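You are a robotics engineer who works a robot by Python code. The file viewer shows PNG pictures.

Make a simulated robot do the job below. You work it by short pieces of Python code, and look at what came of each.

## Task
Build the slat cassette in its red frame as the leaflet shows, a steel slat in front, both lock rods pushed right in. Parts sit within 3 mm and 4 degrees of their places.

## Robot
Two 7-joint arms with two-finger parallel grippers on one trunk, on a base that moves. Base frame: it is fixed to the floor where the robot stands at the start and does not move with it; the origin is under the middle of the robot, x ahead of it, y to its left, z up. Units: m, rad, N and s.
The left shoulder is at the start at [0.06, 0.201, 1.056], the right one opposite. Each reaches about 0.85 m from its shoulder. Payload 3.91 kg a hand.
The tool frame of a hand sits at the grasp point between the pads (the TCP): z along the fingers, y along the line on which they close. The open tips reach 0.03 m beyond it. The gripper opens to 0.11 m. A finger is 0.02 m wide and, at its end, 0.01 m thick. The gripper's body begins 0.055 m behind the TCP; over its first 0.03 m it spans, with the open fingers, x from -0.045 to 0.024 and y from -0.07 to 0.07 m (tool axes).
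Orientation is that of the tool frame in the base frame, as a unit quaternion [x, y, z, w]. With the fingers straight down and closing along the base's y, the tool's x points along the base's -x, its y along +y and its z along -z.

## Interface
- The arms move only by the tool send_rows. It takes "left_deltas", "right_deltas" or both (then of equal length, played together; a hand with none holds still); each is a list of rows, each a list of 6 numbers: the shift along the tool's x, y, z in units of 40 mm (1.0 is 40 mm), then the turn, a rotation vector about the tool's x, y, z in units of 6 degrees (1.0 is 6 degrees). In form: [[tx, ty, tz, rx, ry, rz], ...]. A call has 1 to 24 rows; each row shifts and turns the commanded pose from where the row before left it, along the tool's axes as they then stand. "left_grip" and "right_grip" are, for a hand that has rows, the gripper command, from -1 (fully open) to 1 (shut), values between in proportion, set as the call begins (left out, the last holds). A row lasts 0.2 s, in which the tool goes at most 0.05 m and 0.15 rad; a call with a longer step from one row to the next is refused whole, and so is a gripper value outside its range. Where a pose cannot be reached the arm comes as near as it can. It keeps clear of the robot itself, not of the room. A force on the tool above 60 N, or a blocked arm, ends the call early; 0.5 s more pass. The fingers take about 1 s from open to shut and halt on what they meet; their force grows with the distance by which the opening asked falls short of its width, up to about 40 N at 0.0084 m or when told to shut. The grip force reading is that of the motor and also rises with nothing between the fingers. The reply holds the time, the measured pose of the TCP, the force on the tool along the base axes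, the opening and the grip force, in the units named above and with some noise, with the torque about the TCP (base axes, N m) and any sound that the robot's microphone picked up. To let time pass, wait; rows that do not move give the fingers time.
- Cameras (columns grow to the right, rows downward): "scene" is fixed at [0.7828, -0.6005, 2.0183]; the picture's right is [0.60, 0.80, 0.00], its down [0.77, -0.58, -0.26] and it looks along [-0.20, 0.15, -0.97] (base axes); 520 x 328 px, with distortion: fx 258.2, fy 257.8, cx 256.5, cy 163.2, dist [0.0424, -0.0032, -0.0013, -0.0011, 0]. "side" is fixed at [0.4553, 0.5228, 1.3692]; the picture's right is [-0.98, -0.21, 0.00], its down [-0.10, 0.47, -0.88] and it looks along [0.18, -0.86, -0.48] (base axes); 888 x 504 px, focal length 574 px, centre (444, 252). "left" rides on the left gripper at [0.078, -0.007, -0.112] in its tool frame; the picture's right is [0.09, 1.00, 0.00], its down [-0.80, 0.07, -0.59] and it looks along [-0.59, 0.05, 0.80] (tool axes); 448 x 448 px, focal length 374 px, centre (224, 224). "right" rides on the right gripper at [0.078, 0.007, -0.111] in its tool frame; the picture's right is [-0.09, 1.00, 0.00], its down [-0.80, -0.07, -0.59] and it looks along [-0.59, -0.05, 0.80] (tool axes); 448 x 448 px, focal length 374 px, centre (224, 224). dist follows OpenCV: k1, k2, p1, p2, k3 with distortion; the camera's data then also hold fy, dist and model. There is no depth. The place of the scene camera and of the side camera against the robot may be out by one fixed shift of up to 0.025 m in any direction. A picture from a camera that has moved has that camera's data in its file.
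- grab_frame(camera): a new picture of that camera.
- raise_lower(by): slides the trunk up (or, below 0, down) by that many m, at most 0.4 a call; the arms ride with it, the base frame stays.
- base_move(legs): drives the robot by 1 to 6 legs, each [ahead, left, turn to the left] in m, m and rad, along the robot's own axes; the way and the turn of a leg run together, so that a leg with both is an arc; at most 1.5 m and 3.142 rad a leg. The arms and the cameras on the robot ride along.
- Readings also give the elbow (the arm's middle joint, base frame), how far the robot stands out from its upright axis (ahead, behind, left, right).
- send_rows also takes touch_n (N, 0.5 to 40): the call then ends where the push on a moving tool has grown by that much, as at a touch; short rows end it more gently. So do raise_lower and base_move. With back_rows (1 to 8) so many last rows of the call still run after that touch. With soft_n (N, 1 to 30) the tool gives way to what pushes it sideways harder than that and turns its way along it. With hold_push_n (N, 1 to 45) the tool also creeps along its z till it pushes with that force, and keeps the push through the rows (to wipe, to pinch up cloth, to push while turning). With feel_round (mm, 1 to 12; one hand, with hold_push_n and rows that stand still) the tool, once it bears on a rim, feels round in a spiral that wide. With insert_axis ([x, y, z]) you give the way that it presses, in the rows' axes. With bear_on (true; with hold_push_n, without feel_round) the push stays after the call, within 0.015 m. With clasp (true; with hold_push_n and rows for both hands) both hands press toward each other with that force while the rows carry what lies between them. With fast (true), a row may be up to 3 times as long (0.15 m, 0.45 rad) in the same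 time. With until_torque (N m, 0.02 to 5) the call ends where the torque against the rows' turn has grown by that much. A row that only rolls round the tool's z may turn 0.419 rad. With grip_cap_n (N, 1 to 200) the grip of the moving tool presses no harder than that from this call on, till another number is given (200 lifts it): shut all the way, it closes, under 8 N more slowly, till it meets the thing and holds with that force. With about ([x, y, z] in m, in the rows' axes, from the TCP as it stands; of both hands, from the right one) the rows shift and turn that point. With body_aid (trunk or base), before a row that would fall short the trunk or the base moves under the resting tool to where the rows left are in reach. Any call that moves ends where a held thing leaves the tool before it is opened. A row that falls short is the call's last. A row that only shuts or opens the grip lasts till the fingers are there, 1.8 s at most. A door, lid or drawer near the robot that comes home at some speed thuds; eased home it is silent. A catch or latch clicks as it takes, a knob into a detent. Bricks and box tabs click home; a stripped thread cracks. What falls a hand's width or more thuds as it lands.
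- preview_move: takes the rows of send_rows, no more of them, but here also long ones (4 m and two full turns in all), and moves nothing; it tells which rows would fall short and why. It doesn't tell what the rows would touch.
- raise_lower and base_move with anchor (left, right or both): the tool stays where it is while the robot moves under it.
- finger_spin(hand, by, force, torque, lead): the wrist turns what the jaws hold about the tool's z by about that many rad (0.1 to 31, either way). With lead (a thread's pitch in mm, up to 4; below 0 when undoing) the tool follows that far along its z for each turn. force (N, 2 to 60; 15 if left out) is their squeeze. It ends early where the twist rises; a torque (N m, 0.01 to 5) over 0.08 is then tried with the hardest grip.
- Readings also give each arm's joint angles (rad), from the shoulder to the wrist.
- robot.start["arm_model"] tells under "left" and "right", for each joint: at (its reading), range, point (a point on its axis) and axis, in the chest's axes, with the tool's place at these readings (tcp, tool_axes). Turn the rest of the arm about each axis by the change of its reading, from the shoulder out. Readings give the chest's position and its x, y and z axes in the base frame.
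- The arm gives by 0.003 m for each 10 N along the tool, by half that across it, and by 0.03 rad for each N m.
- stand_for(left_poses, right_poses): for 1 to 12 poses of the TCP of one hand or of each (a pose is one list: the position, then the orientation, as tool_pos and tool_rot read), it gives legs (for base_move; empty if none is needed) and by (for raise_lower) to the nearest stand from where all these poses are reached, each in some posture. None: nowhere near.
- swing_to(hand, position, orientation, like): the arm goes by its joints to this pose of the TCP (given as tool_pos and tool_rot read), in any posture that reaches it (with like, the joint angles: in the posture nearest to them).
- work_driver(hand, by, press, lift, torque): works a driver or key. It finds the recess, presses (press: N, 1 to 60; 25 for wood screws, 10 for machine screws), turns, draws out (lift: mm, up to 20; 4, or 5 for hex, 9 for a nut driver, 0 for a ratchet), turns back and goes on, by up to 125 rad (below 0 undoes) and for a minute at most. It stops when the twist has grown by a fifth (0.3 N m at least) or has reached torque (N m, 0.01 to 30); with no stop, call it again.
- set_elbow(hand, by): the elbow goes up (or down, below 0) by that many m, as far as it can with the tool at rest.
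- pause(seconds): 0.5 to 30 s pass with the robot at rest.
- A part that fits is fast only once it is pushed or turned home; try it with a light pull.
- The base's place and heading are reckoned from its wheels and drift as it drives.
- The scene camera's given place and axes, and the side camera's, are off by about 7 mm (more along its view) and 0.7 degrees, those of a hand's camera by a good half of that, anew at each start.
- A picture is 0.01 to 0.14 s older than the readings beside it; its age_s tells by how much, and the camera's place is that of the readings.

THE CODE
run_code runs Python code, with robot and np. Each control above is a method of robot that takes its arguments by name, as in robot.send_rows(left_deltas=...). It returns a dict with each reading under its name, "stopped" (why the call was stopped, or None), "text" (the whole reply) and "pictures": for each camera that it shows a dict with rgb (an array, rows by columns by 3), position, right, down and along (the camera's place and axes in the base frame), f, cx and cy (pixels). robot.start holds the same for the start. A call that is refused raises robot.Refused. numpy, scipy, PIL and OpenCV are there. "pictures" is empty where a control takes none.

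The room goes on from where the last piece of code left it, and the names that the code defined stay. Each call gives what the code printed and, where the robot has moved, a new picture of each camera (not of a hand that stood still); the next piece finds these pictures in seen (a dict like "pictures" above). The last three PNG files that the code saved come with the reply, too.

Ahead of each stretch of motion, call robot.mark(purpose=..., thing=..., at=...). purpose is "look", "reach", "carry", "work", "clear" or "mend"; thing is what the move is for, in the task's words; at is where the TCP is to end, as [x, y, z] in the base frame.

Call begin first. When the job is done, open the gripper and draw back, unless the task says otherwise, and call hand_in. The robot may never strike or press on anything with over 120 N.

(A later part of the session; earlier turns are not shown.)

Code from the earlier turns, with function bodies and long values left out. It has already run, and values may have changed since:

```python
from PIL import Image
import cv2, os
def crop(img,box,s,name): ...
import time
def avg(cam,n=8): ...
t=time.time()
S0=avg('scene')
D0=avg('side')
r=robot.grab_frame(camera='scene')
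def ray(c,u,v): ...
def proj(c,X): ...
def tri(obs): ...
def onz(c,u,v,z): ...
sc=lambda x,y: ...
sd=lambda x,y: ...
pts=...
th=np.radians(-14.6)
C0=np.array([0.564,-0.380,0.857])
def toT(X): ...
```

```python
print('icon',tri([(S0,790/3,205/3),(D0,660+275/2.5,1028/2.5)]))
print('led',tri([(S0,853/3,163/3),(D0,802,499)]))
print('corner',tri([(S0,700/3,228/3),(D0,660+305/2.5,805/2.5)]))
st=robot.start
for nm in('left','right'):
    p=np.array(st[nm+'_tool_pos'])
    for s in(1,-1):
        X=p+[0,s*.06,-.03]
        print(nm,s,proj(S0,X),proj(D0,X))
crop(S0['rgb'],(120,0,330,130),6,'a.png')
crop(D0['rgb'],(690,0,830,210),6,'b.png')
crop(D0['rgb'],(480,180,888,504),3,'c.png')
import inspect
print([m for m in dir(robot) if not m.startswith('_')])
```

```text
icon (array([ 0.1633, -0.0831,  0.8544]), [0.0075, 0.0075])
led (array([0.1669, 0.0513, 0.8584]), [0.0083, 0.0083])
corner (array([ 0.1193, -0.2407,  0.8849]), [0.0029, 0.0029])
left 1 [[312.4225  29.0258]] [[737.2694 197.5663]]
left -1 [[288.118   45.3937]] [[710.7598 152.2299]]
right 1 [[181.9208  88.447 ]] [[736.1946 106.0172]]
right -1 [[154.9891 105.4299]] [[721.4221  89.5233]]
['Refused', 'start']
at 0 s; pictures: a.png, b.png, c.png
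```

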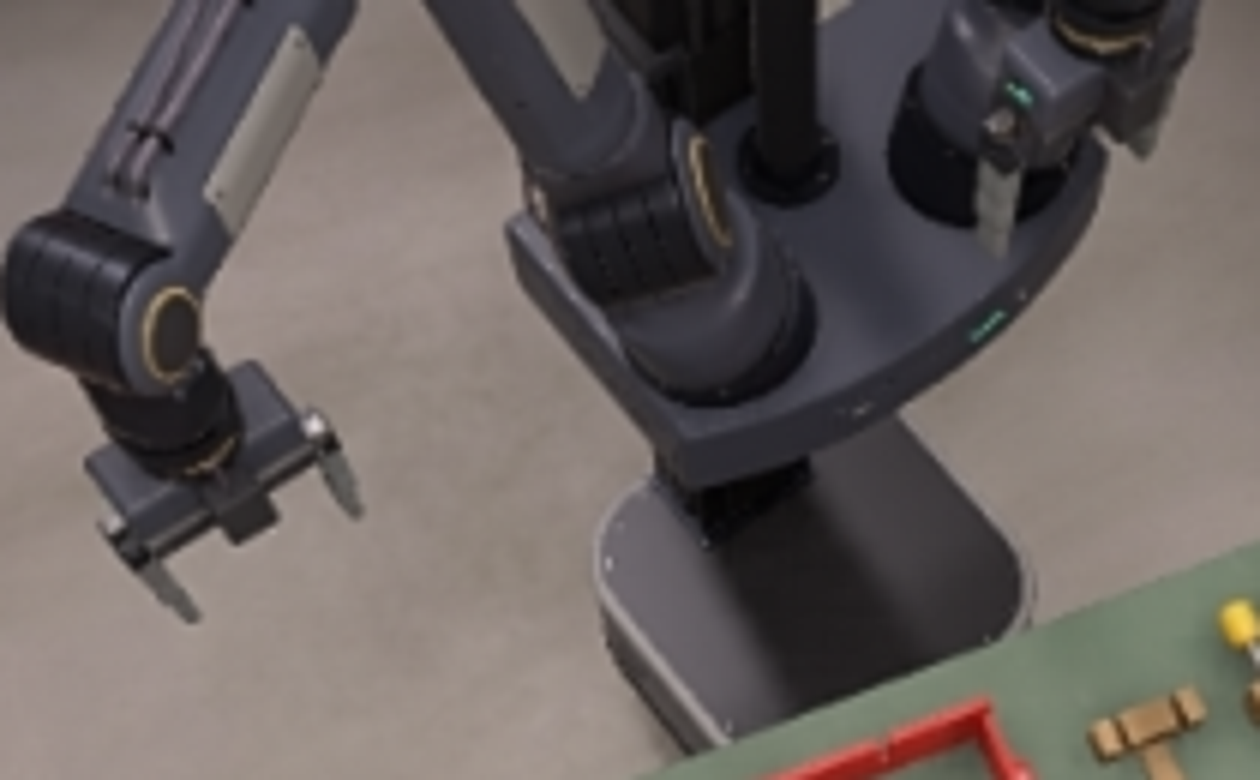

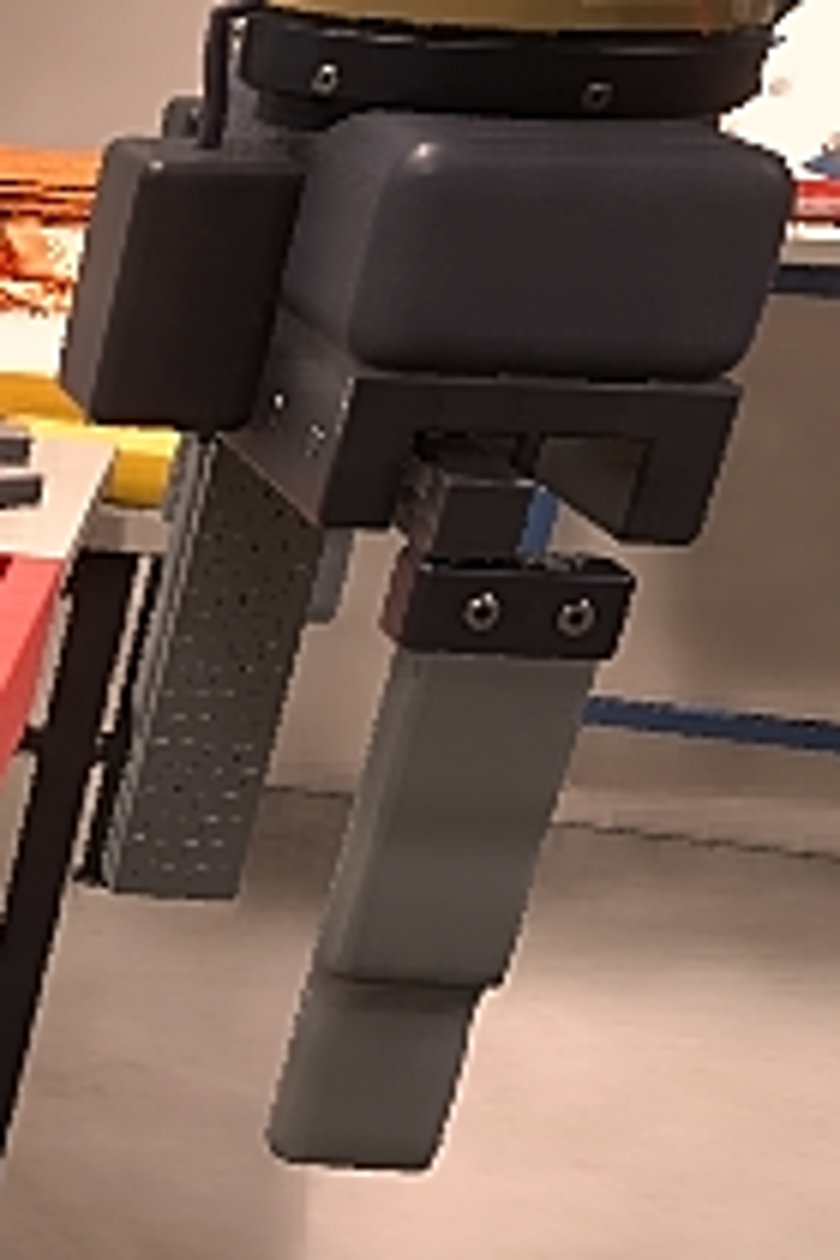

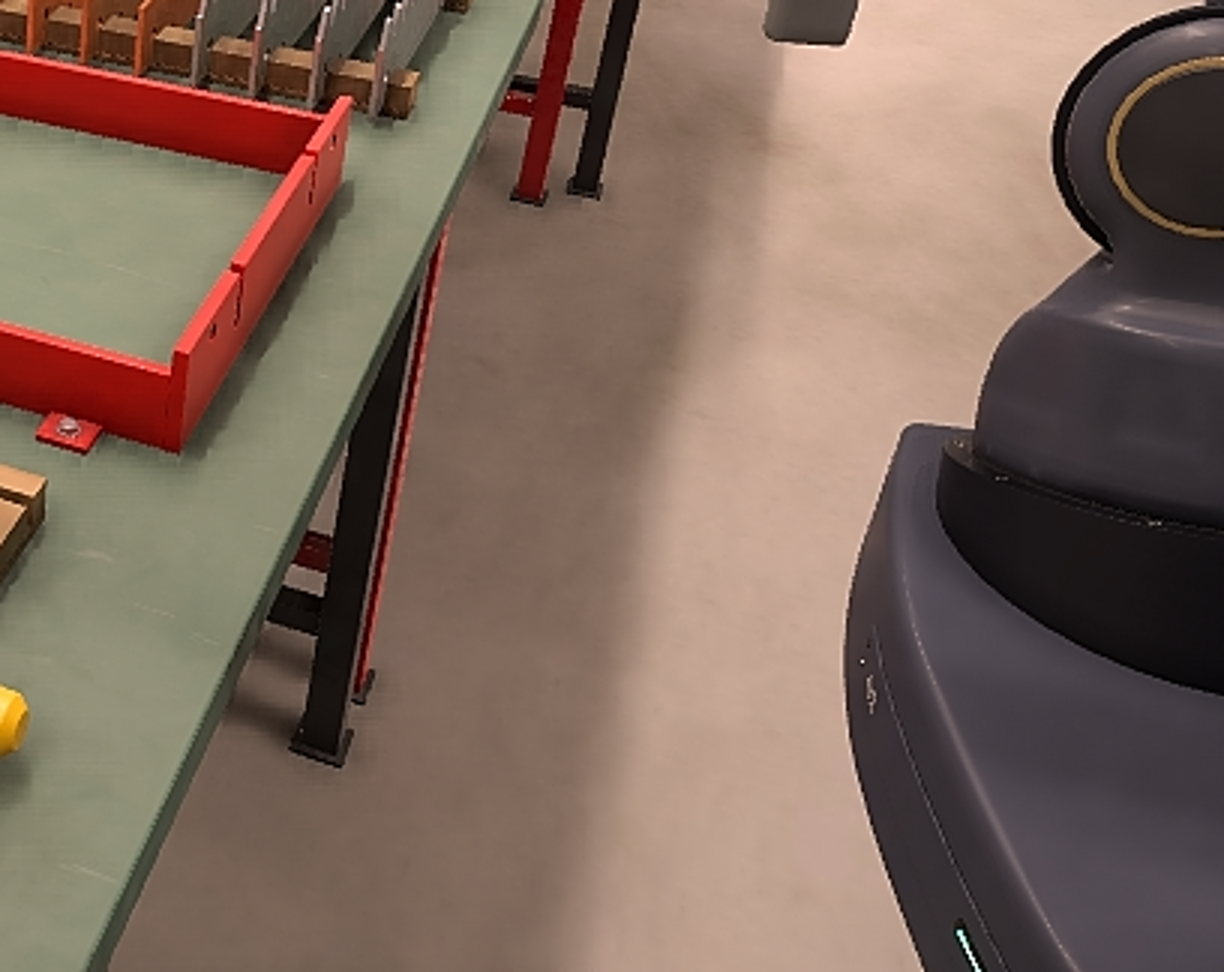

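```python
from scipy.spatial.transform import Rotation as Rot, Slerp
from scipy.optimize import least_squares
AM=robot.start['arm_model']
def fk(hand,q):
    m=AM[hand];R=np.eye(3);t=np.zeros(3);pts=[]
    for i in range(7):
        p=np.array(m['point'][i]);a=np.array(m['axis'][i]);a=a/np.linalg.norm(a)
        pts.append(R@p+t)
        Ri=Rot.from_rotvec(a*(q[i]-m['at'][i])).as_matrix()
        t=R@(p-Ri@p)+t;R=R@Ri
    return R@np.array(m['tcp'])+t,R@np.array(m['tool_axes']).T,np.array(pts)
def ik(hand,p,R,q0,w=0.01):
    rg=np.array(AM[hand]['range']);lo=rg[:,0]+.03;hi=rg[:,1]-.03
    def f(q):
        a,B,_=fk(hand,q)
        return np.r_[a-p,0.2*Rot.from_matrix(B@R.T).as_rotvec(),w*0.1*(q-q0)]
    s=least_squares(f,np.clip(q0,lo+1e-4,hi-1e-4),bounds=(lo,hi))
    return s.x,np.linalg.norm(s.fun[:6])
def Rzy(z,y):
    z=np.array(z,float);z/=np.linalg.norm(z);y=np.array(y,float);y-=z*(y@z);y/=np.linalg.norm(y)
    return np.c_[np.cross(y,z),y,z]
def Rz(a): return Rot.from_rotvec([0,0,a]).as_matrix()
def tiltR(theta,alpha,sgn):
    t=np.radians(theta);a=np.radians(alpha)
    z=np.array([np.sin(t)*np.cos(a),-np.sin(a),-np.cos(t)*np.cos(a)])
    return Rzy(z,sgn*np.array([np.cos(t),0,np.sin(t)]))
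qL=np.array(st['left_joint angles']);qR=np.array(st['right_joint angles'])
def test(hand,pT,RT,bu,bv,yaw,dz,q0):
    Rb=Rz(np.radians(yaw));o=np.array([bu,bv,1.056+dz-0.857])
    q,e=ik(hand,Rb.T@(np.array(pT)-o),Rb.T@RT,q0)
    P=fk(hand,q)[2]@Rb.T+o
    return q,e,P
for bu,bv,yaw in[(-.41,0,0),(-.41,.1,0),(-.41,.13,0),(-.37,.1,0)]:
    print('stand',bu,bv,yaw)
    for sg in(1,-1):
        R=tiltR(45,0,sg);q,e,P=test('right',[.41,-.225,.04],R,bu,bv,yaw,0,qR);print(' R x',R[:,0],q,round(e,4),P[3])
    for sg in(1,-1):
        R=tiltR(55,30,sg);q,e,P=test('left',[.41,.315,.04],R,bu,bv,yaw,0,qL);print(' L x',R[:,0],q,round(e,4),P[3],P[5])
```

```text
stand -0.41 0 0
 R x [ 0.  1. -0.] [-0.135   1.3278 -0.6336  0.6452  0.4953  0.4515  1.2836] 0.0 [-0.0257 -0.1865  0.2913]
 R x [ 0. -1.  0.] [ 0.0198  1.2713 -0.0862  0.6459 -0.3705  0.4401 -1.4551] 0.0 [-0.0279 -0.2403  0.2912]
 L x [ 0.4096  0.866  -0.2868] [ 0.3174  1.5268 -1.0588  0.0649 -1.3901 -0.9853  0.5526] 0.0035 [-0.0299  0.3066  0.177 ] [0.2606 0.4149 0.1416]
 L x [-0.4096 -0.866   0.2868] [ 0.2332  1.267  -0.3549  0.7309 -1.5706 -0.7253  2.972 ] 0.0467 [-0.037   0.3073  0.2686] [0.2189 0.394  0.1126]
stand -0.41 0.1 0
 R x [ 0.  1. -0.] [ 0.0873  1.3021 -0.4592  0.5159  0.4248  0.5308  1.1296] 0.0 [-0.0262 -0.1576  0.2743]
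 R x [ 0. -1.  0.] [ 0.2016  1.2774  0.0219  0.5169 -0.2327  0.5186 -1.7691] 0.0 [-0.0338 -0.1945  0.2694]
 L x [ 0.4096  0.866  -0.2868] [ 0.0468  1.4028 -0.6966  0.5164 -1.6084 -0.8229  0.3379] 0.0 [-0.0179  0.3366  0.247 ] [0.2645 0.4174 0.1419]
 L x [-0.4096 -0.866   0.2868] [0.2986 1.3652 0.3932 0.5151 0.3033 0.6065 0.5898] 0.0 [-0.0345  0.4177  0.2305] [0.2646 0.4176 0.1418]
stand -0.41 0.13 0
 R x [ 0.  1. -0.] [ 0.1616  1.3188 -0.392   0.4286  0.3737  0.5817  1.1081] 0.0 [-0.0277 -0.1485  0.2609]
 R x [ 0. -1.  0.] [ 0.2453  1.3034  0.0268  0.4298 -0.159   0.5715 -1.8705] 0.0 [-0.0346 -0.1752  0.2566]
 L x [ 0.4096  0.866  -0.2868] [-0.0056  1.3924 -0.657   0.5712 -1.6207 -0.7683  0.321 ] 0.0 [-0.0182  0.3514  0.2562] [0.2645 0.4174 0.1419]
 L x [-0.4096 -0.866   0.2868] [0.2658 1.3581 0.3994 0.5701 0.2851 0.5382 0.6181] 0.0 [-0.032   0.4386  0.2364] [0.2646 0.4176 0.1418]
stand -0.37 0.1 0
 R x [ 0.  1. -0.] [ 0.0112  1.1516 -0.5071  0.8712  0.6739  0.3786  0.8678] 0.0 [-0.0021 -0.1505  0.3278]
 R x [ 0. -1.  0.] [ 0.2405  1.106   0.0767  0.8717 -0.4164  0.3473 -1.621 ] 0.0 [-0.0174 -0.2197  0.3175]
 L x [ 0.4096  0.866  -0.2868] [ 0.039   1.2175 -0.4566  0.8711 -1.6644 -0.7286  0.071 ] 0.0 [0.0061 0.3544 0.3048] [0.2646 0.4174 0.1419]
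 L x [-0.4096 -0.866   0.2868] [0.4148 1.226  0.5028 0.8703 0.2778 0.4276 0.5205] 0.0 [-0.0197  0.4623  0.2624] [0.2646 0.4176 0.1418]
at 0 s; pictures: none, as the robot has not moved
```

```python
L0=avg('left',4);R0=avg('right',4)
print('leg foot L',toT(onz(L0,260,66,0)),toT(onz(L0,285,87,0)))
print('leg foot R',toT(onz(R0,122,30,0)),toT(onz(R0,90,22,0)), toT(onz(D0,480+322/3,180+752/3,0)))
for c,pp in((L0,[(338,184),(0,68),(150,118)]),(R0,[(0,106),(224,140),(440,180)])):
    for p in pp: print('edge',toT(onz(c,*p,0.857)))
print('screws',toT(onz(L0,105,187,.865)),toT(onz(R0,264.5,233.5,.865)))
print(tri([(L0,105,187),sc(683,238),sd(651,850)]))
for p in[(657,290),(690,385),(878,305),(830,215)]: print('base',onz(S0,p[0]/3,p[1]/3,0.25))
crop(L0['rgb'],(0,30,448,300),3,'a.png');crop(R0['rgb'],(0,30,448,300),3,'b.png')
```

```text
leg foot L [-0.1537  0.4703 -0.857 ] [-0.1194  0.578  -0.857 ]
leg foot R [-0.1511 -0.5594 -0.857 ] [-0.1572 -0.6542 -0.857 ] [-0.1432 -0.5373 -0.857 ]
edge [-0.2125  0.4921  0.    ]
edge [-0.2173  0.042   0.    ]
edge [-0.2173  0.2202  0.    ]
edge [-0.2212 -0.5095  0.    ]
edge [-0.2223 -0.26    0.    ]
edge [-0.214   0.0156  0.    ]
screws [-0.1024  0.1839  0.008 ] [-0.1014 -0.184   0.008 ]
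(array([ 0.5109, -0.1802,  0.8649]), [0.0039, 0.0081, 0.0062])
base [-0.1797 -0.2285  0.25  ]
base [ 0.079  -0.3121  0.25  ]
base [0.1889 0.1905 0.25  ]
base [-0.0855  0.2528  0.25  ]
at 0 s; pictures: a.png, b.png
```

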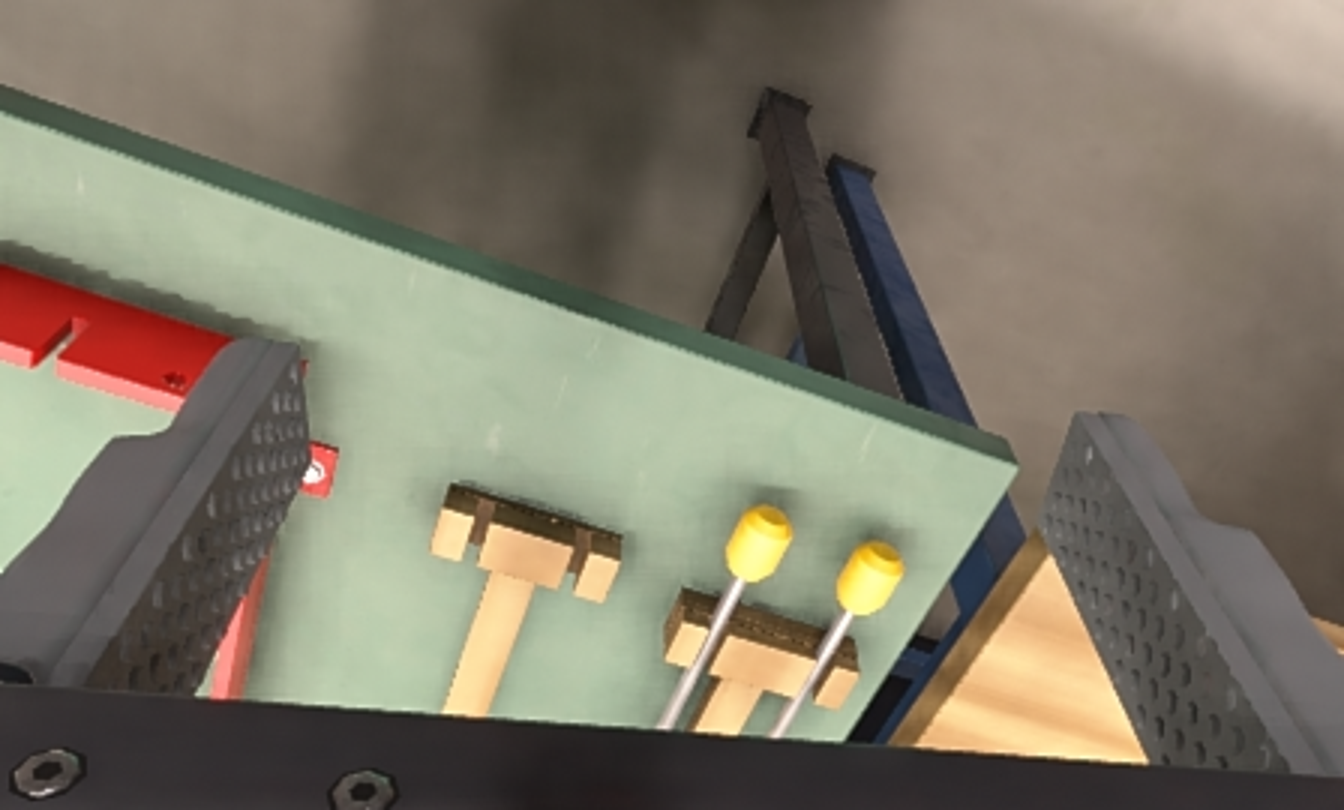

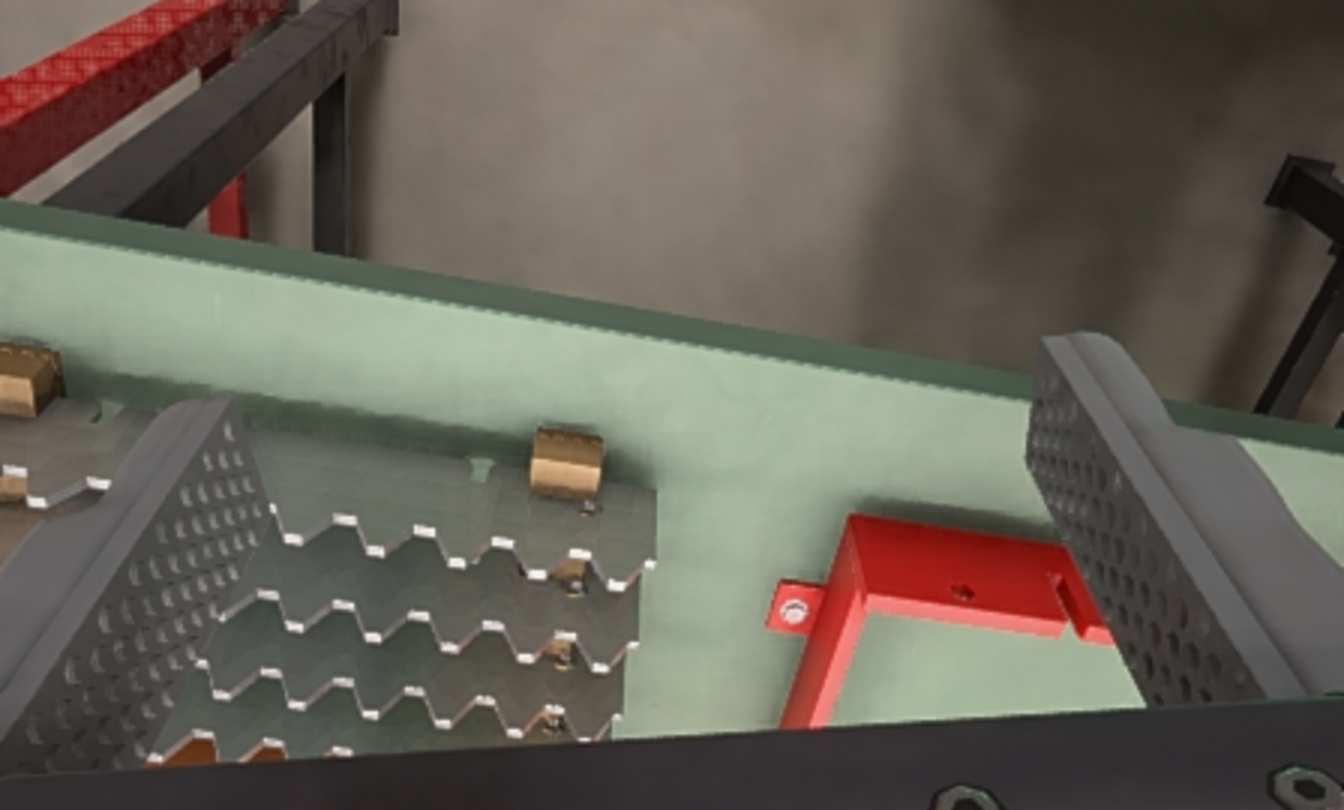

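```python
def fromT(p): return C0+Rz(th)@np.array(p,float)
def leg(frm,to):
    d=(Rz(-frm[2])@np.r_[to[0]-frm[0],to[1]-frm[1],0])[:2];ph=to[2]-frm[2]
    if abs(ph)<1e-6: return [float(d[0]),float(d[1]),0.]
    M=np.array([[np.sin(ph),-(1-np.cos(ph))],[1-np.cos(ph),np.sin(ph)]])/ph
    a=np.linalg.solve(M,d);return [float(a[0]),float(a[1]),float(ph)]
b0=st['robot x, y, heading']
b1=[*fromT([-.58,.09,0])[:2],th];b2=[*fromT([-.422,.09,0])[:2],th]
legs=[leg(b0,b1),leg(b1,b2)];print(legs)
robot.mark(purpose='reach',thing='blue carriers at the back of the bench',at=[float(x) for x in np.r_[b2[:2],0]+Rz(th)@np.array(st['right_tool_pos'])])
r=robot.base_move(legs=legs);print(r['text'])
```

```text
[[0.046896626095603154, -0.14059347656525928, -0.24981807079117213], [0.158, 3.086721369235583e-18, 0.0]]
clock: 2.7
left_tool_pos: [0.4742, -0.2903, 1.2058]
left_tool_rot: [0.127, 0.992, 0.002, -0.001]
left_ft_force: [-0.4, -0.9, -0.6]
left_wrist_torque: [-0.01, 0.0, -0.03]
left_gripper_width: 0.1099
left_grip_force: 0.0
left_joint angles: [-0.923, 0.337, 0.017, 1.442, -0.209, 1.649, 0.955]
left_elbow: [0.3646, 0.0007, 1.3854]
right_tool_pos: [0.2168, -0.7817, 1.1542]
right_tool_rot: [0.127, 0.992, 0.001, 0.0]
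right_ft_force: [0.2, 0.1, 0.0]
right_wrist_torque: [0.01, 0.04, -0.03]
right_gripper_width: 0.1102
right_grip_force: 0.1
right_joint angles: [0.543, -0.119, -0.476, 1.431, -0.234, 1.515, -1.047]
right_elbow: [0.133, -0.4831, 1.3773]
trunk travel left (down, up): [-0.5, 0.09]
robot x, y, heading: [0.1805, -0.1887, -0.257]
stands out: [0.361, 0.287, 0.299, 0.638]
chest position: [0.1823, -0.188, 1.0553]
chest axes: [[0.9678, -0.2516, -0.0011], [0.2516, 0.9678, 0.0011], [0.0008, -0.0014, 1.0]]
at 3 s; pictures: scene, right, left, side
```

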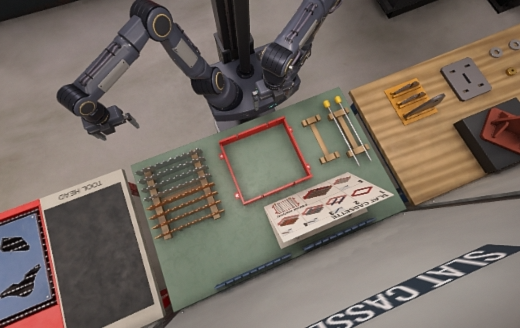

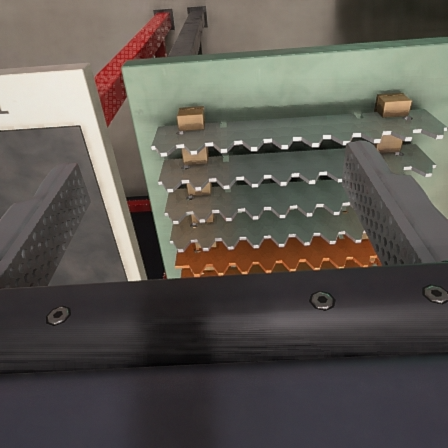

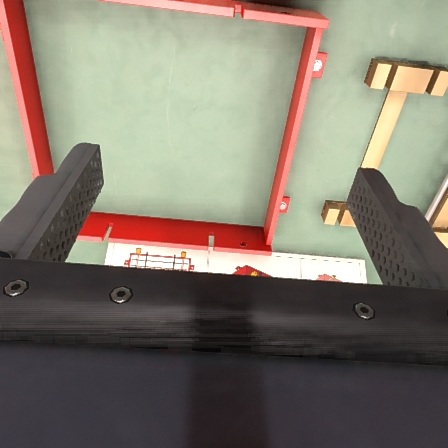

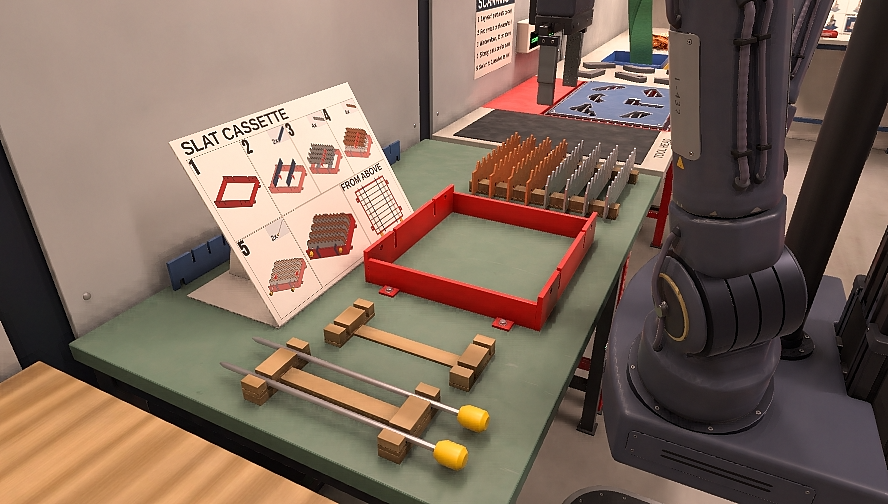

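```python
g=robot.grab_frame(camera='left');print({k:v for k,v in g.items() if k!='pictures'})
for i in range(4):
    p=robot.grab_frame(camera='left')['pictures']['left'];print(p['position'],p['right'],p['down'],p['along'],p['age_s'])
print(seen['left']['position'],seen['left']['right'])
L1=avg('left',4);R1=avg('right',4)
crop(L1['rgb'],(0,0,448,300),3,'a.png');crop(R1['rgb'],(100,60,448,300),4,'b.png')
```

```text
{'stopped': None, 'text': 'taken', 'taken': ''}
[ 0.3964 -0.2774  1.316 ] [0.1668 0.986  0.0022] [ 0.7934 -0.1356  0.5934] [ 0.5854 -0.0971 -0.8049] 0.037
[ 0.3964 -0.2774  1.316 ] [0.1668 0.986  0.0022] [ 0.7934 -0.1356  0.5934] [ 0.5854 -0.0971 -0.8049] 0.037
[ 0.3964 -0.2774  1.316 ] [0.1668 0.986  0.0022] [ 0.7934 -0.1356  0.5934] [ 0.5854 -0.0971 -0.8049] 0.037
[ 0.3964 -0.2774  1.316 ] [0.1668 0.986  0.0022] [ 0.7934 -0.1356  0.5934] [ 0.5854 -0.0971 -0.8049] 0.037
[ 0.3964 -0.2774  1.316 ] [0.1668 0.986  0.0022]
at 3 s; pictures: a.png, b.png
```

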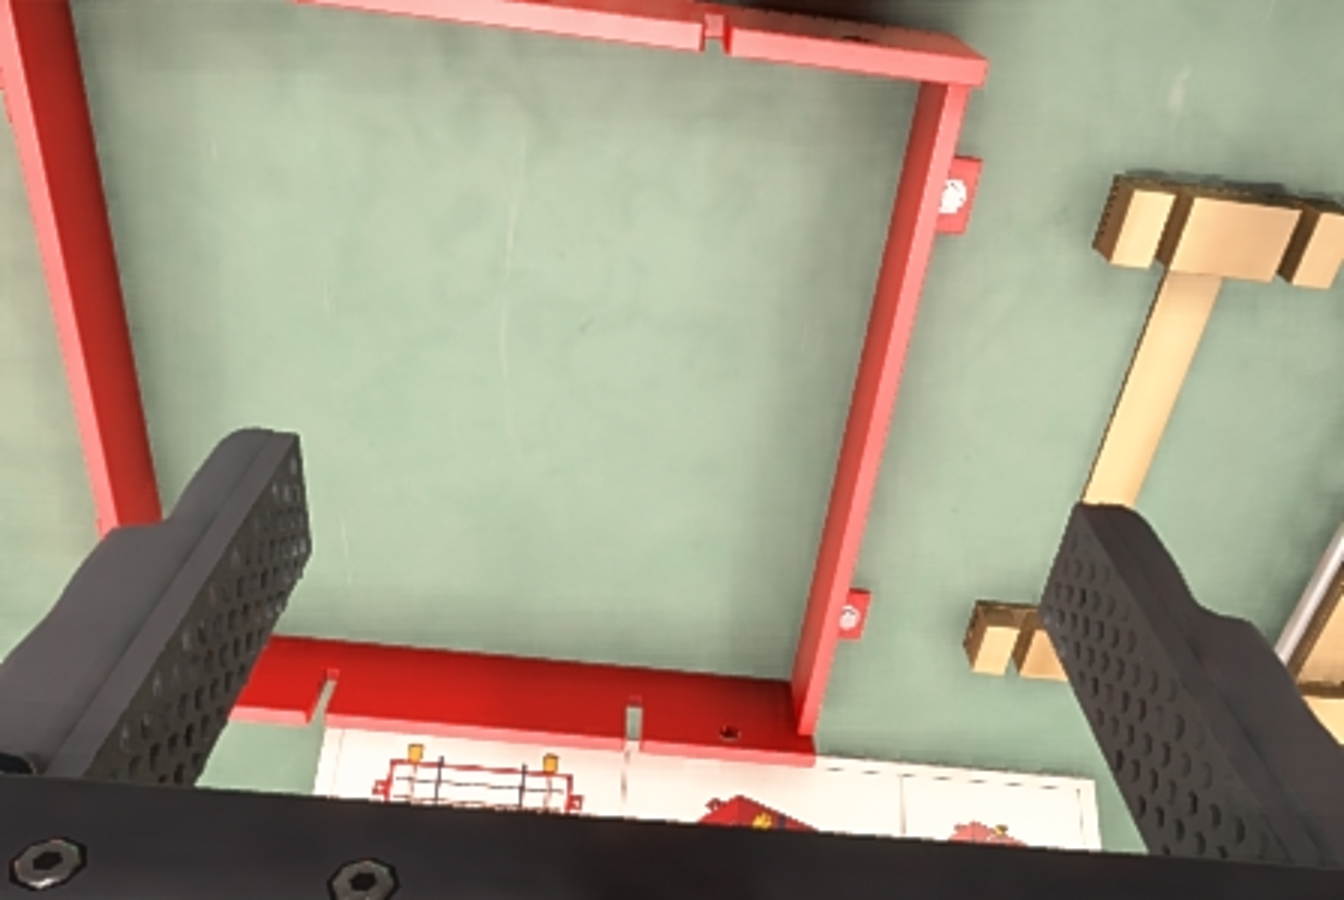

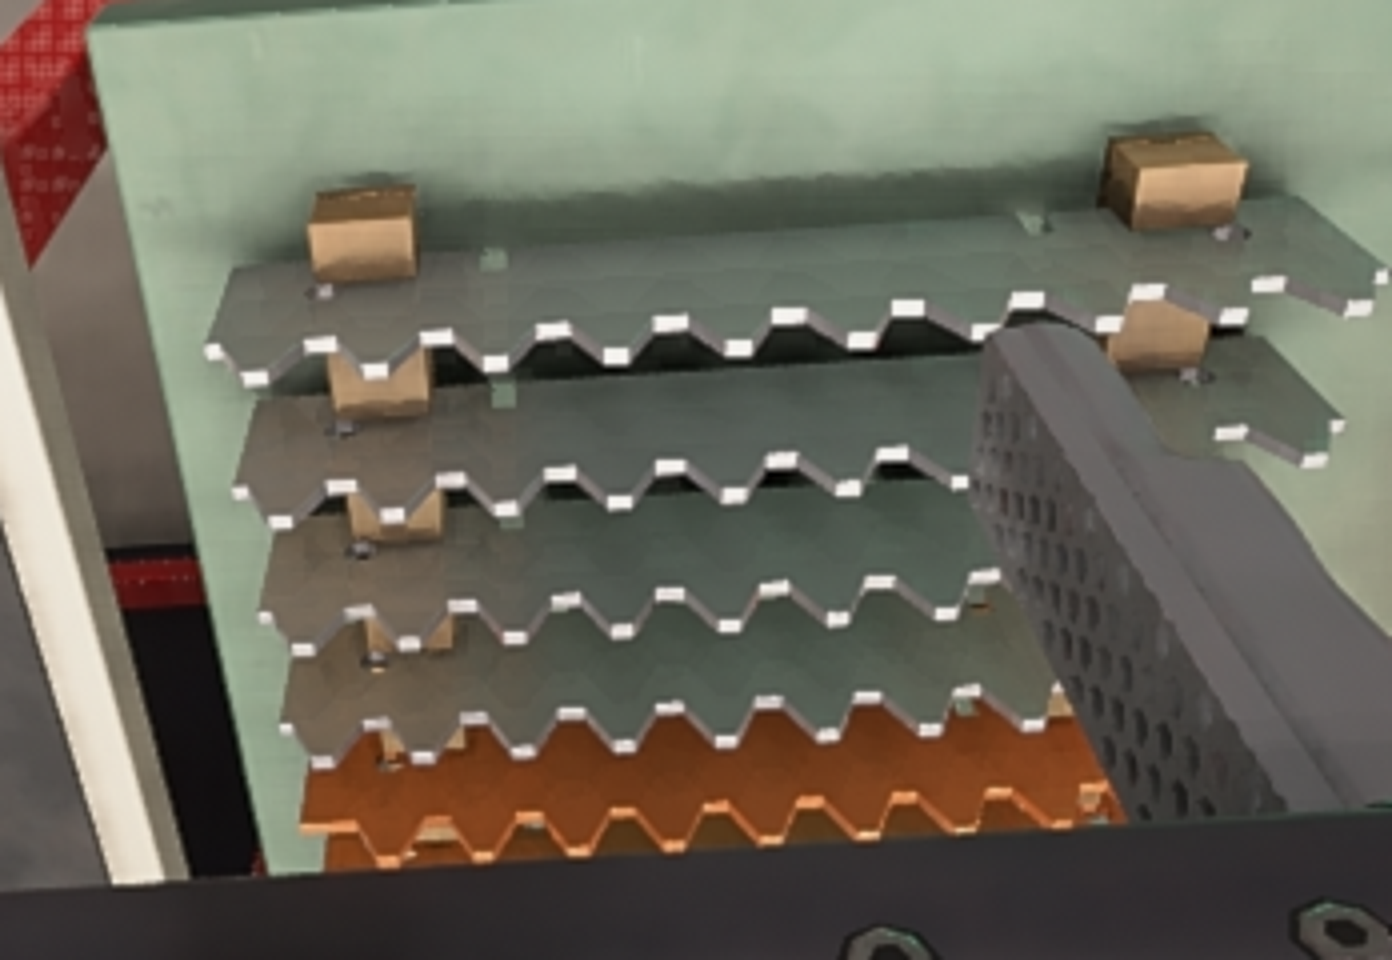

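```python
from scipy.interpolate import CubicSpline, PchipInterpolator
def camR(c):
    M=np.c_[c['right'],c['down'],c['along']];U,_,V=np.linalg.svd(M);return U@V
HE={'left':[],'right':[]}; LAST={}; CAM={}; LOG=[]
def note(r):
    LAST.update({k:v for k,v in r.items() if k!='pictures'})
    for h in('left','right'):
        c=r.get('pictures',{}).get(h)
        if c is not None and h+'_tool_pos' in r:
            R=Rot.from_quat(r[h+'_tool_rot']).as_matrix();p=np.array(r[h+'_tool_pos'])
            HE[h].append((R.T@(c['position']-p),R.T@camR(c)));CAM[h]=c
        elif h+'_tool_pos' in r and c is None: CAM.pop(h,None)
    LOG.append({k:v for k,v in r.items() if k not in('pictures','text')})
note(robot.start)
r2=dict(r);r2['pictures']={'left':L1,'right':R1};note(r2)
for h in HE:
    for t,R in HE[h]: print(h,t,Rot.from_matrix(R).as_euler('ZYZ',degrees=True))
print(r.keys(), r['pictures'].keys())
```

```text
left [ 0.0773 -0.0054 -0.1108] [174.9051  36.4047 -90.0956]
left [ 0.0788 -0.0067 -0.11  ] [175.1369  36.5226 -90.1584]
right [ 0.0788  0.0054 -0.1113] [-175.0318   36.4267  -89.8721]
right [ 0.0779  0.0075 -0.111 ] [-174.9944   36.3898  -89.874 ]
dict_keys(['stopped', 'text', 'clock', 'left_tool_pos', 'left_tool_rot', 'left_ft_force', 'left_wrist_torque', 'left_gripper_width', 'left_grip_force', 'left_joint angles', 'left_elbow', 'right_tool_pos', 'right_tool_rot', 'right_ft_force', 'right_wrist_torque', 'right_gripper_width', 'right_grip_force', 'right_joint angles', 'right_elbow', 'trunk travel left (down, up)', 'robot x, y, heading', 'stands out', 'chest position', 'chest axes', 'pictures']) dict_keys([])
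at 3 s; pictures: none, as the robot has not moved
```

```python
the={'left':np.array([.078,-.0068,-.1113]),'right':np.array([.078,.0068,-.1113])}
Rhe={'left':Rot.from_euler('ZYZ',[175,36.42,-90],degrees=True).as_matrix(),'right':Rot.from_euler('ZYZ',[-175,36.42,-90],degrees=True).as_matrix()}
def toolof(c,h):
    R=camR(c)@Rhe[h].T;return np.array(c['position'])-R@the[h],R
def poseB(h): return toolof(robot.grab_frame(camera=h)['pictures'][h],h)
def poseT(h):
    p,R=poseB(h);return Rz(-th)@(p-C0),Rz(-th)@R
def path(p0,R0,wps,v=0.04,w=0.11,ramp=2.0,nmin=1):
    ps=np.array([p0]+[np.array(a,float) for a,_ in wps]);Rs=Rot.from_matrix([R0]+[b for _,b in wps])
    c=[max(np.linalg.norm(ps[i+1]-ps[i])/v,(Rs[i].inv()*Rs[i+1]).magnitude()/w,1e-3) for i in range(len(wps))]
    s=np.r_[0,np.cumsum(c)]
    f=PchipInterpolator(s,ps);sl=Slerp(s,Rs)
    ss=np.linspace(0,s[-1],400);P=f(ss);Q=sl(ss)
    dc=np.maximum(np.linalg.norm(np.diff(P,axis=0),axis=1)/v,(Q[:-1].inv()*Q[1:]).magnitude()/w)+1e-9
    cc=np.r_[0,np.cumsum(dc)];L=cc[-1]
    n=max(nmin,int(np.ceil(L+min(ramp,L))))
    k=np.arange(n)+.5;wt=np.minimum(1,np.minimum(k,n-k)/max(ramp,1e-6));u=np.cumsum(wt)/wt.sum()*L
    sq=np.clip(np.interp(u,cc,ss),0,s[-1])
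    return list(zip(f(sq),sl(sq).as_matrix()))
def rows_of(p0,R0,poses):
    out=[];p,R=p0,R0
    for a,B in poses:
        out.append([float(x) for x in np.r_[R.T@(a-p)/.04,Rot.from_matrix(R.T@B).as_rotvec()/np.radians(6)]]);p,R=a,B
    return out
def brief(r,h):
    p,R=poseT(h)
    print(f"t={r['clock']} stop={r['stopped']} p={p} F={Rz(-th)@np.array(r[h+'_ft_force'])} M={Rz(-th)@np.array(r[h+'_wrist_torque'])} w={r[h+'_gripper_width']} gf={r[h+'_grip_force']}")
    extra=[l for l in r['text'].split('\n') if not any(l.startswith(k) for k in('clock','left_','right_','trunk travel','robot x','stands out','chest'))]
    if extra: print('  ',extra)
def mark(purpose,thing,pT): robot.mark(purpose=purpose,thing=thing,at=[round(float(x),4) for x in fromT(pT)])
def move(h,wps,grip=None,v=.04,w=.11,ramp=2.0,nmin=1,preview=False,hold=0,quiet=False,**kw):
    p0,R0=poseT(h)
    rows=rows_of(p0,R0,path(p0,R0,wps,v,w,ramp,nmin))+[[0.]*6]*hold
    if preview:
        r=robot.preview_move(**{h+'_deltas':rows[:24]});print(len(rows),r['text']);return r
    for i in range(0,len(rows),24):
        a={h+'_deltas':rows[i:i+24]};a.update(kw)
        if grip is not None: a[h+'_grip']=grip
        r=robot.send_rows(**a);note(r)
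        if r['stopped']: break
    if not quiet: brief(r,h)
    return r
def gw(wd): return float(np.clip(1-2*wd/.11,-1,1))
SH={}
def shot(name,h,n=4):
    c=avg(h,n);c['hand']=h;c['width']=LAST.get(h+'_gripper_width');SH[name]=c;return c
for nm,c,h in(('L0',L0,'left'),('R0',R0,'right'),('L1',L1,'left'),('R1',R1,'right')):
    c['hand']=h;c['width']=.11;SH[nm]=c
print(poseT('right'),poseT('left'))
RA=tiltR(30,0,-1);print(RA)
bu,bv,_=toT(np.r_[LAST['robot x, y, heading'][:2],0]);print(bu,bv)
for t in(30,35,40,45):
    print(t,test('right',[.405,-.225,.06],tiltR(t,0,-1),bu,bv,0,0,qR)[:2])
```

```text
(array([-0.2347, -0.4755,  0.2968]), array([[-1.    ,  0.0017, -0.0007],
       [ 0.0017,  1.    ,  0.0033],
       [ 0.0007,  0.0033, -1.    ]])) (array([-0.1101,  0.0641,  0.3477]), array([[-1.    ,  0.    , -0.0006],
       [ 0.    ,  1.    ,  0.0022],
       [ 0.0006,  0.0022, -1.    ]]))
[[-0.    -0.866  0.5  ]
 [-1.     0.    -0.   ]
 [ 0.    -0.5   -0.866]]
-0.41933733511174354 0.08845416542696702
30 (array([ 0.1355,  1.4383, -0.2219,  0.0649, -0.0313,  1.0117, -1.7582]), np.float64(0.017500599128205625))
35 (array([ 0.1428,  1.4446, -0.2084,  0.0649, -0.0215,  0.9559, -1.7741]), np.float64(0.006251176318842003))
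40 (array([ 0.1433,  1.3506, -0.1047,  0.2827, -0.1127,  0.7665, -1.7741]), np.float64(3.9992378881877545e-05))
45 (array([ 0.1657,  1.2653, -0.0067,  0.4931, -0.2217,  0.5581, -1.7441]), np.float64(1.8984739677328092e-05))
at 3 s; pictures: none, as the robot has not moved
```

```python
RA=tiltR(40,0,-1)
wp=[([.17,-.35,.24],RA)]
r=move('right',wp,preview=True)
if 'short' not in r['text'] or 'no row' in r['text'].lower():
    mark('reach','blue carrier (right one)',wp[-1][0])
    r=move('right',wp,grip=gw(.028))
    c=shot('R2','right');crop(c['rgb'],(0,0,448,300),3,'a.png');print(LAST['right_joint angles'],toT(LAST['right_elbow']),LAST['trunk travel left (down, up)'])
```

```text
18 every row is in reach
t=7.4 stop=None p=[ 0.168  -0.3473  0.2405] F=[ 0.248  -0.5554  0.    ] M=[0.0265 0.0172 0.01  ] w=0.028 gf=0.2
   ["right joints allow a turn about the tool's z of: [5.76, -1.571]"]
[0.349, 0.344, -0.038, 1.381, 0.016, 0.649, -2.089] [-0.254  -0.2534  0.4846] [-0.5, 0.09]
at 7 s; pictures: scene, right, side, a.png
```

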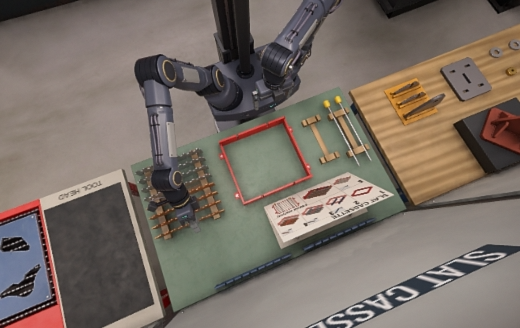

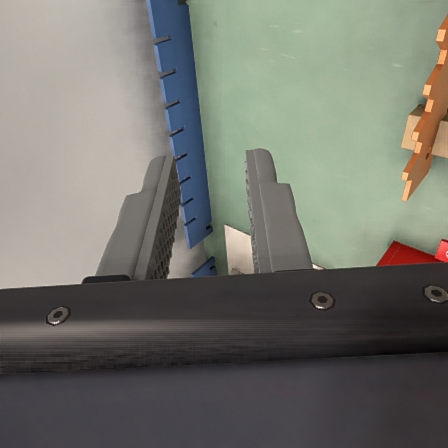

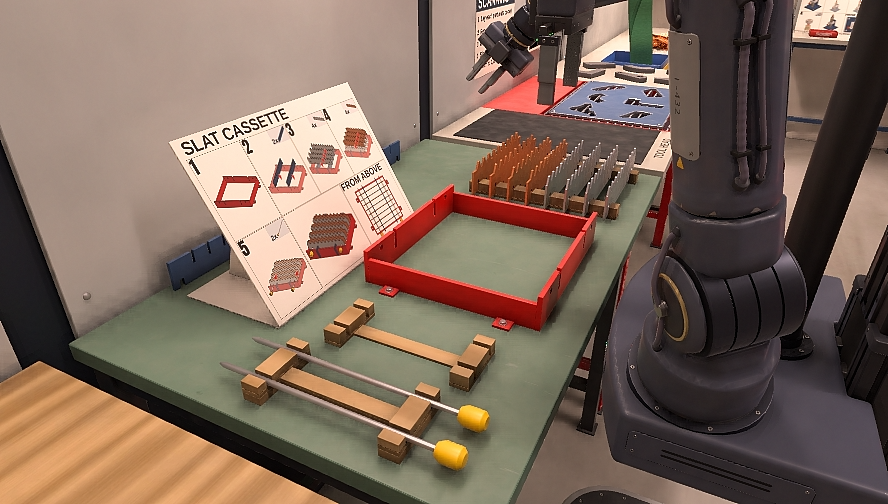

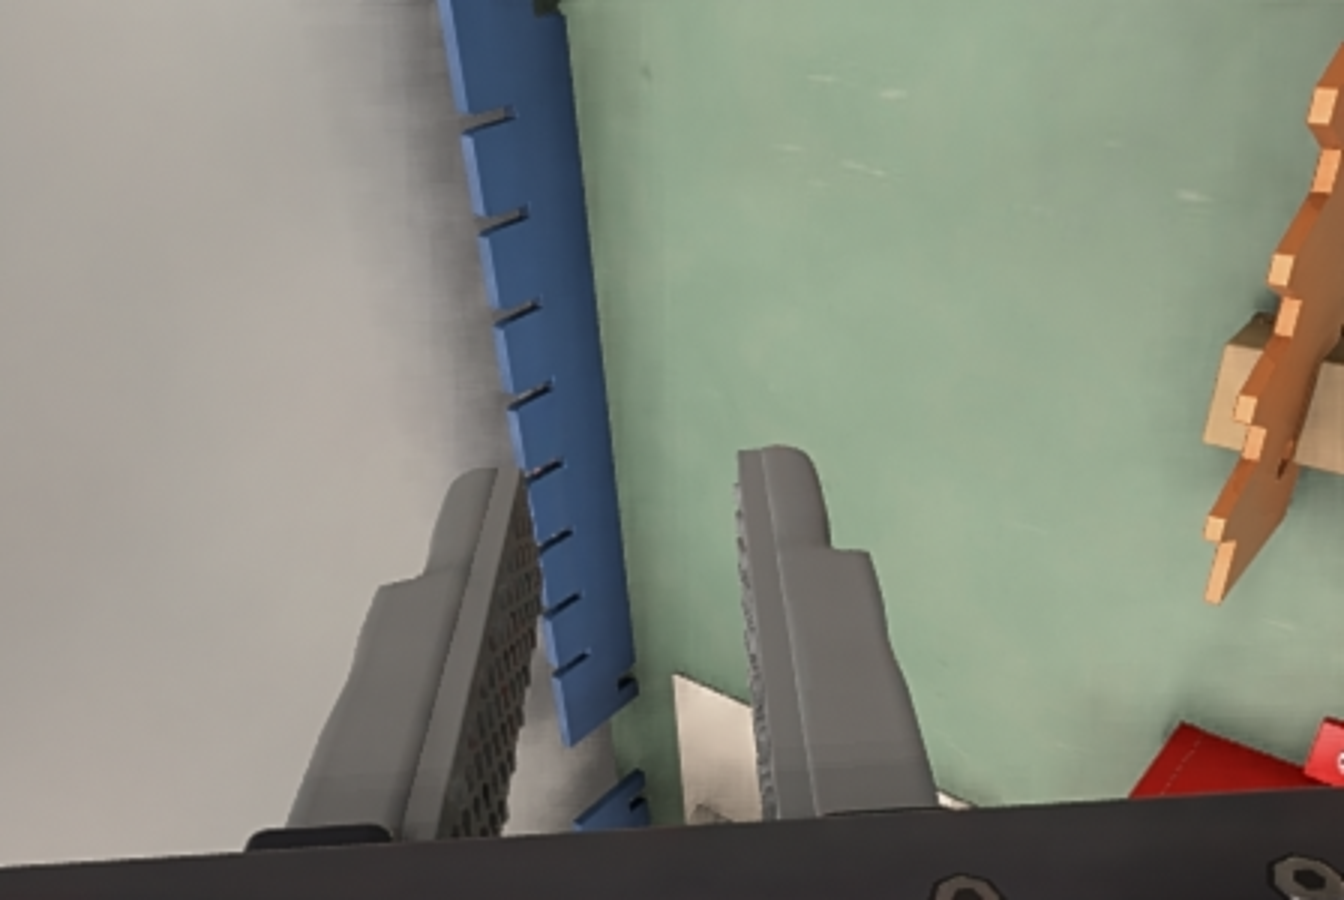

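```python
from PIL import ImageDraw
def camT(c):
    d=dict(c);Q=Rz(-th)
    d['position']=Q@(np.array(c['position'])-C0)
    R=Q@camR(c);d['right'],d['down'],d['along']=R.T
    return d
def camTool(h):
    R=Rhe[h];return dict(position=the[h],right=R[:,0],down=R[:,1],along=R[:,2],f=374.2,cx=224.,cy=224.)
def over(rgb,items,box,s,name):
    im=Image.fromarray(rgb).crop(box);im=im.resize((int(im.width*s),int(im.height*s)),Image.BICUBIC);dr=ImageDraw.Draw(im)
    for cam,lines,col in items:
        for L in lines:
            L=np.atleast_2d(np.array(L,float))
            if len(L)>1: L=np.vstack([np.linspace(L[i],L[i+1],8) for i in range(len(L)-1)])
            if np.any((L-cam['position'])@cam['along']<.01): continue
            q=(proj(cam,L)-np.array(box[:2]))*s
            if len(q)==1: dr.ellipse([q[0,0]-2,q[0,1]-2,q[0,0]+2,q[0,1]+2],outline=col)
            else: dr.line([tuple(a) for a in q],fill=col,width=1)
    im.save(name)
def fingers(w):
    return [[(.01,s*w/2,-.045),(.01,s*w/2,.03),(-.01,s*w/2,.03),(-.01,s*w/2,-.045)] for s in(1,-1)]+[[(.01,s*w/2,.03),(.01,s*(w/2+.01),.03),(.01,s*(w/2+.01),.01)] for s in(1,-1)]+[[(.024,-.07,-.055),(.024,.07,-.055)]]
c=SH['R2'];ct=camT(c)
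over(c['rgb'],[(camTool('right'),fingers(.028),'yellow')],(60,120,340,300),5,'a.png')
over(R1['rgb'],[(camTool('right'),fingers(.11),'yellow')],(0,120,448,300),3,'b.png')
over(L1['rgb'],[(camTool('left'),fingers(.11),'yellow')],(0,120,448,300),3,'c.png')
for nm,p in {'bot1':(567,15),'bot2':(636,660),'botend':(638,692),'L bot':(643,770),'easel':(674,674),'edge':(614,745)}.items(): print(nm,onz(ct,p[0]/3,p[1]/3,0))
for nm,p in {'top end f':(572,745),'top end r':(565,745),'t1f':(446,0),'t1r':(438,0)}.items(): print(nm,onz(ct,p[0]/3,p[1]/3,0.052))
```

```text
bot1 [ 0.4145 -0.3789  0.    ]
bot2 [ 0.4226 -0.0946  0.    ]
botend [ 0.4242 -0.0733  0.    ]
L bot [ 0.4284 -0.0171  0.    ]
easel [ 0.3972 -0.0962  0.    ]
edge [ 0.4488 -0.0254  0.    ]
top end f [ 0.4212 -0.0757  0.052 ]
top end r [ 0.4265 -0.0731  0.052 ]
t1f [ 0.4155 -0.3904  0.052 ]
t1r [ 0.4195 -0.3904  0.052 ]
at 7 s; pictures: a.png, b.png, c.png
```

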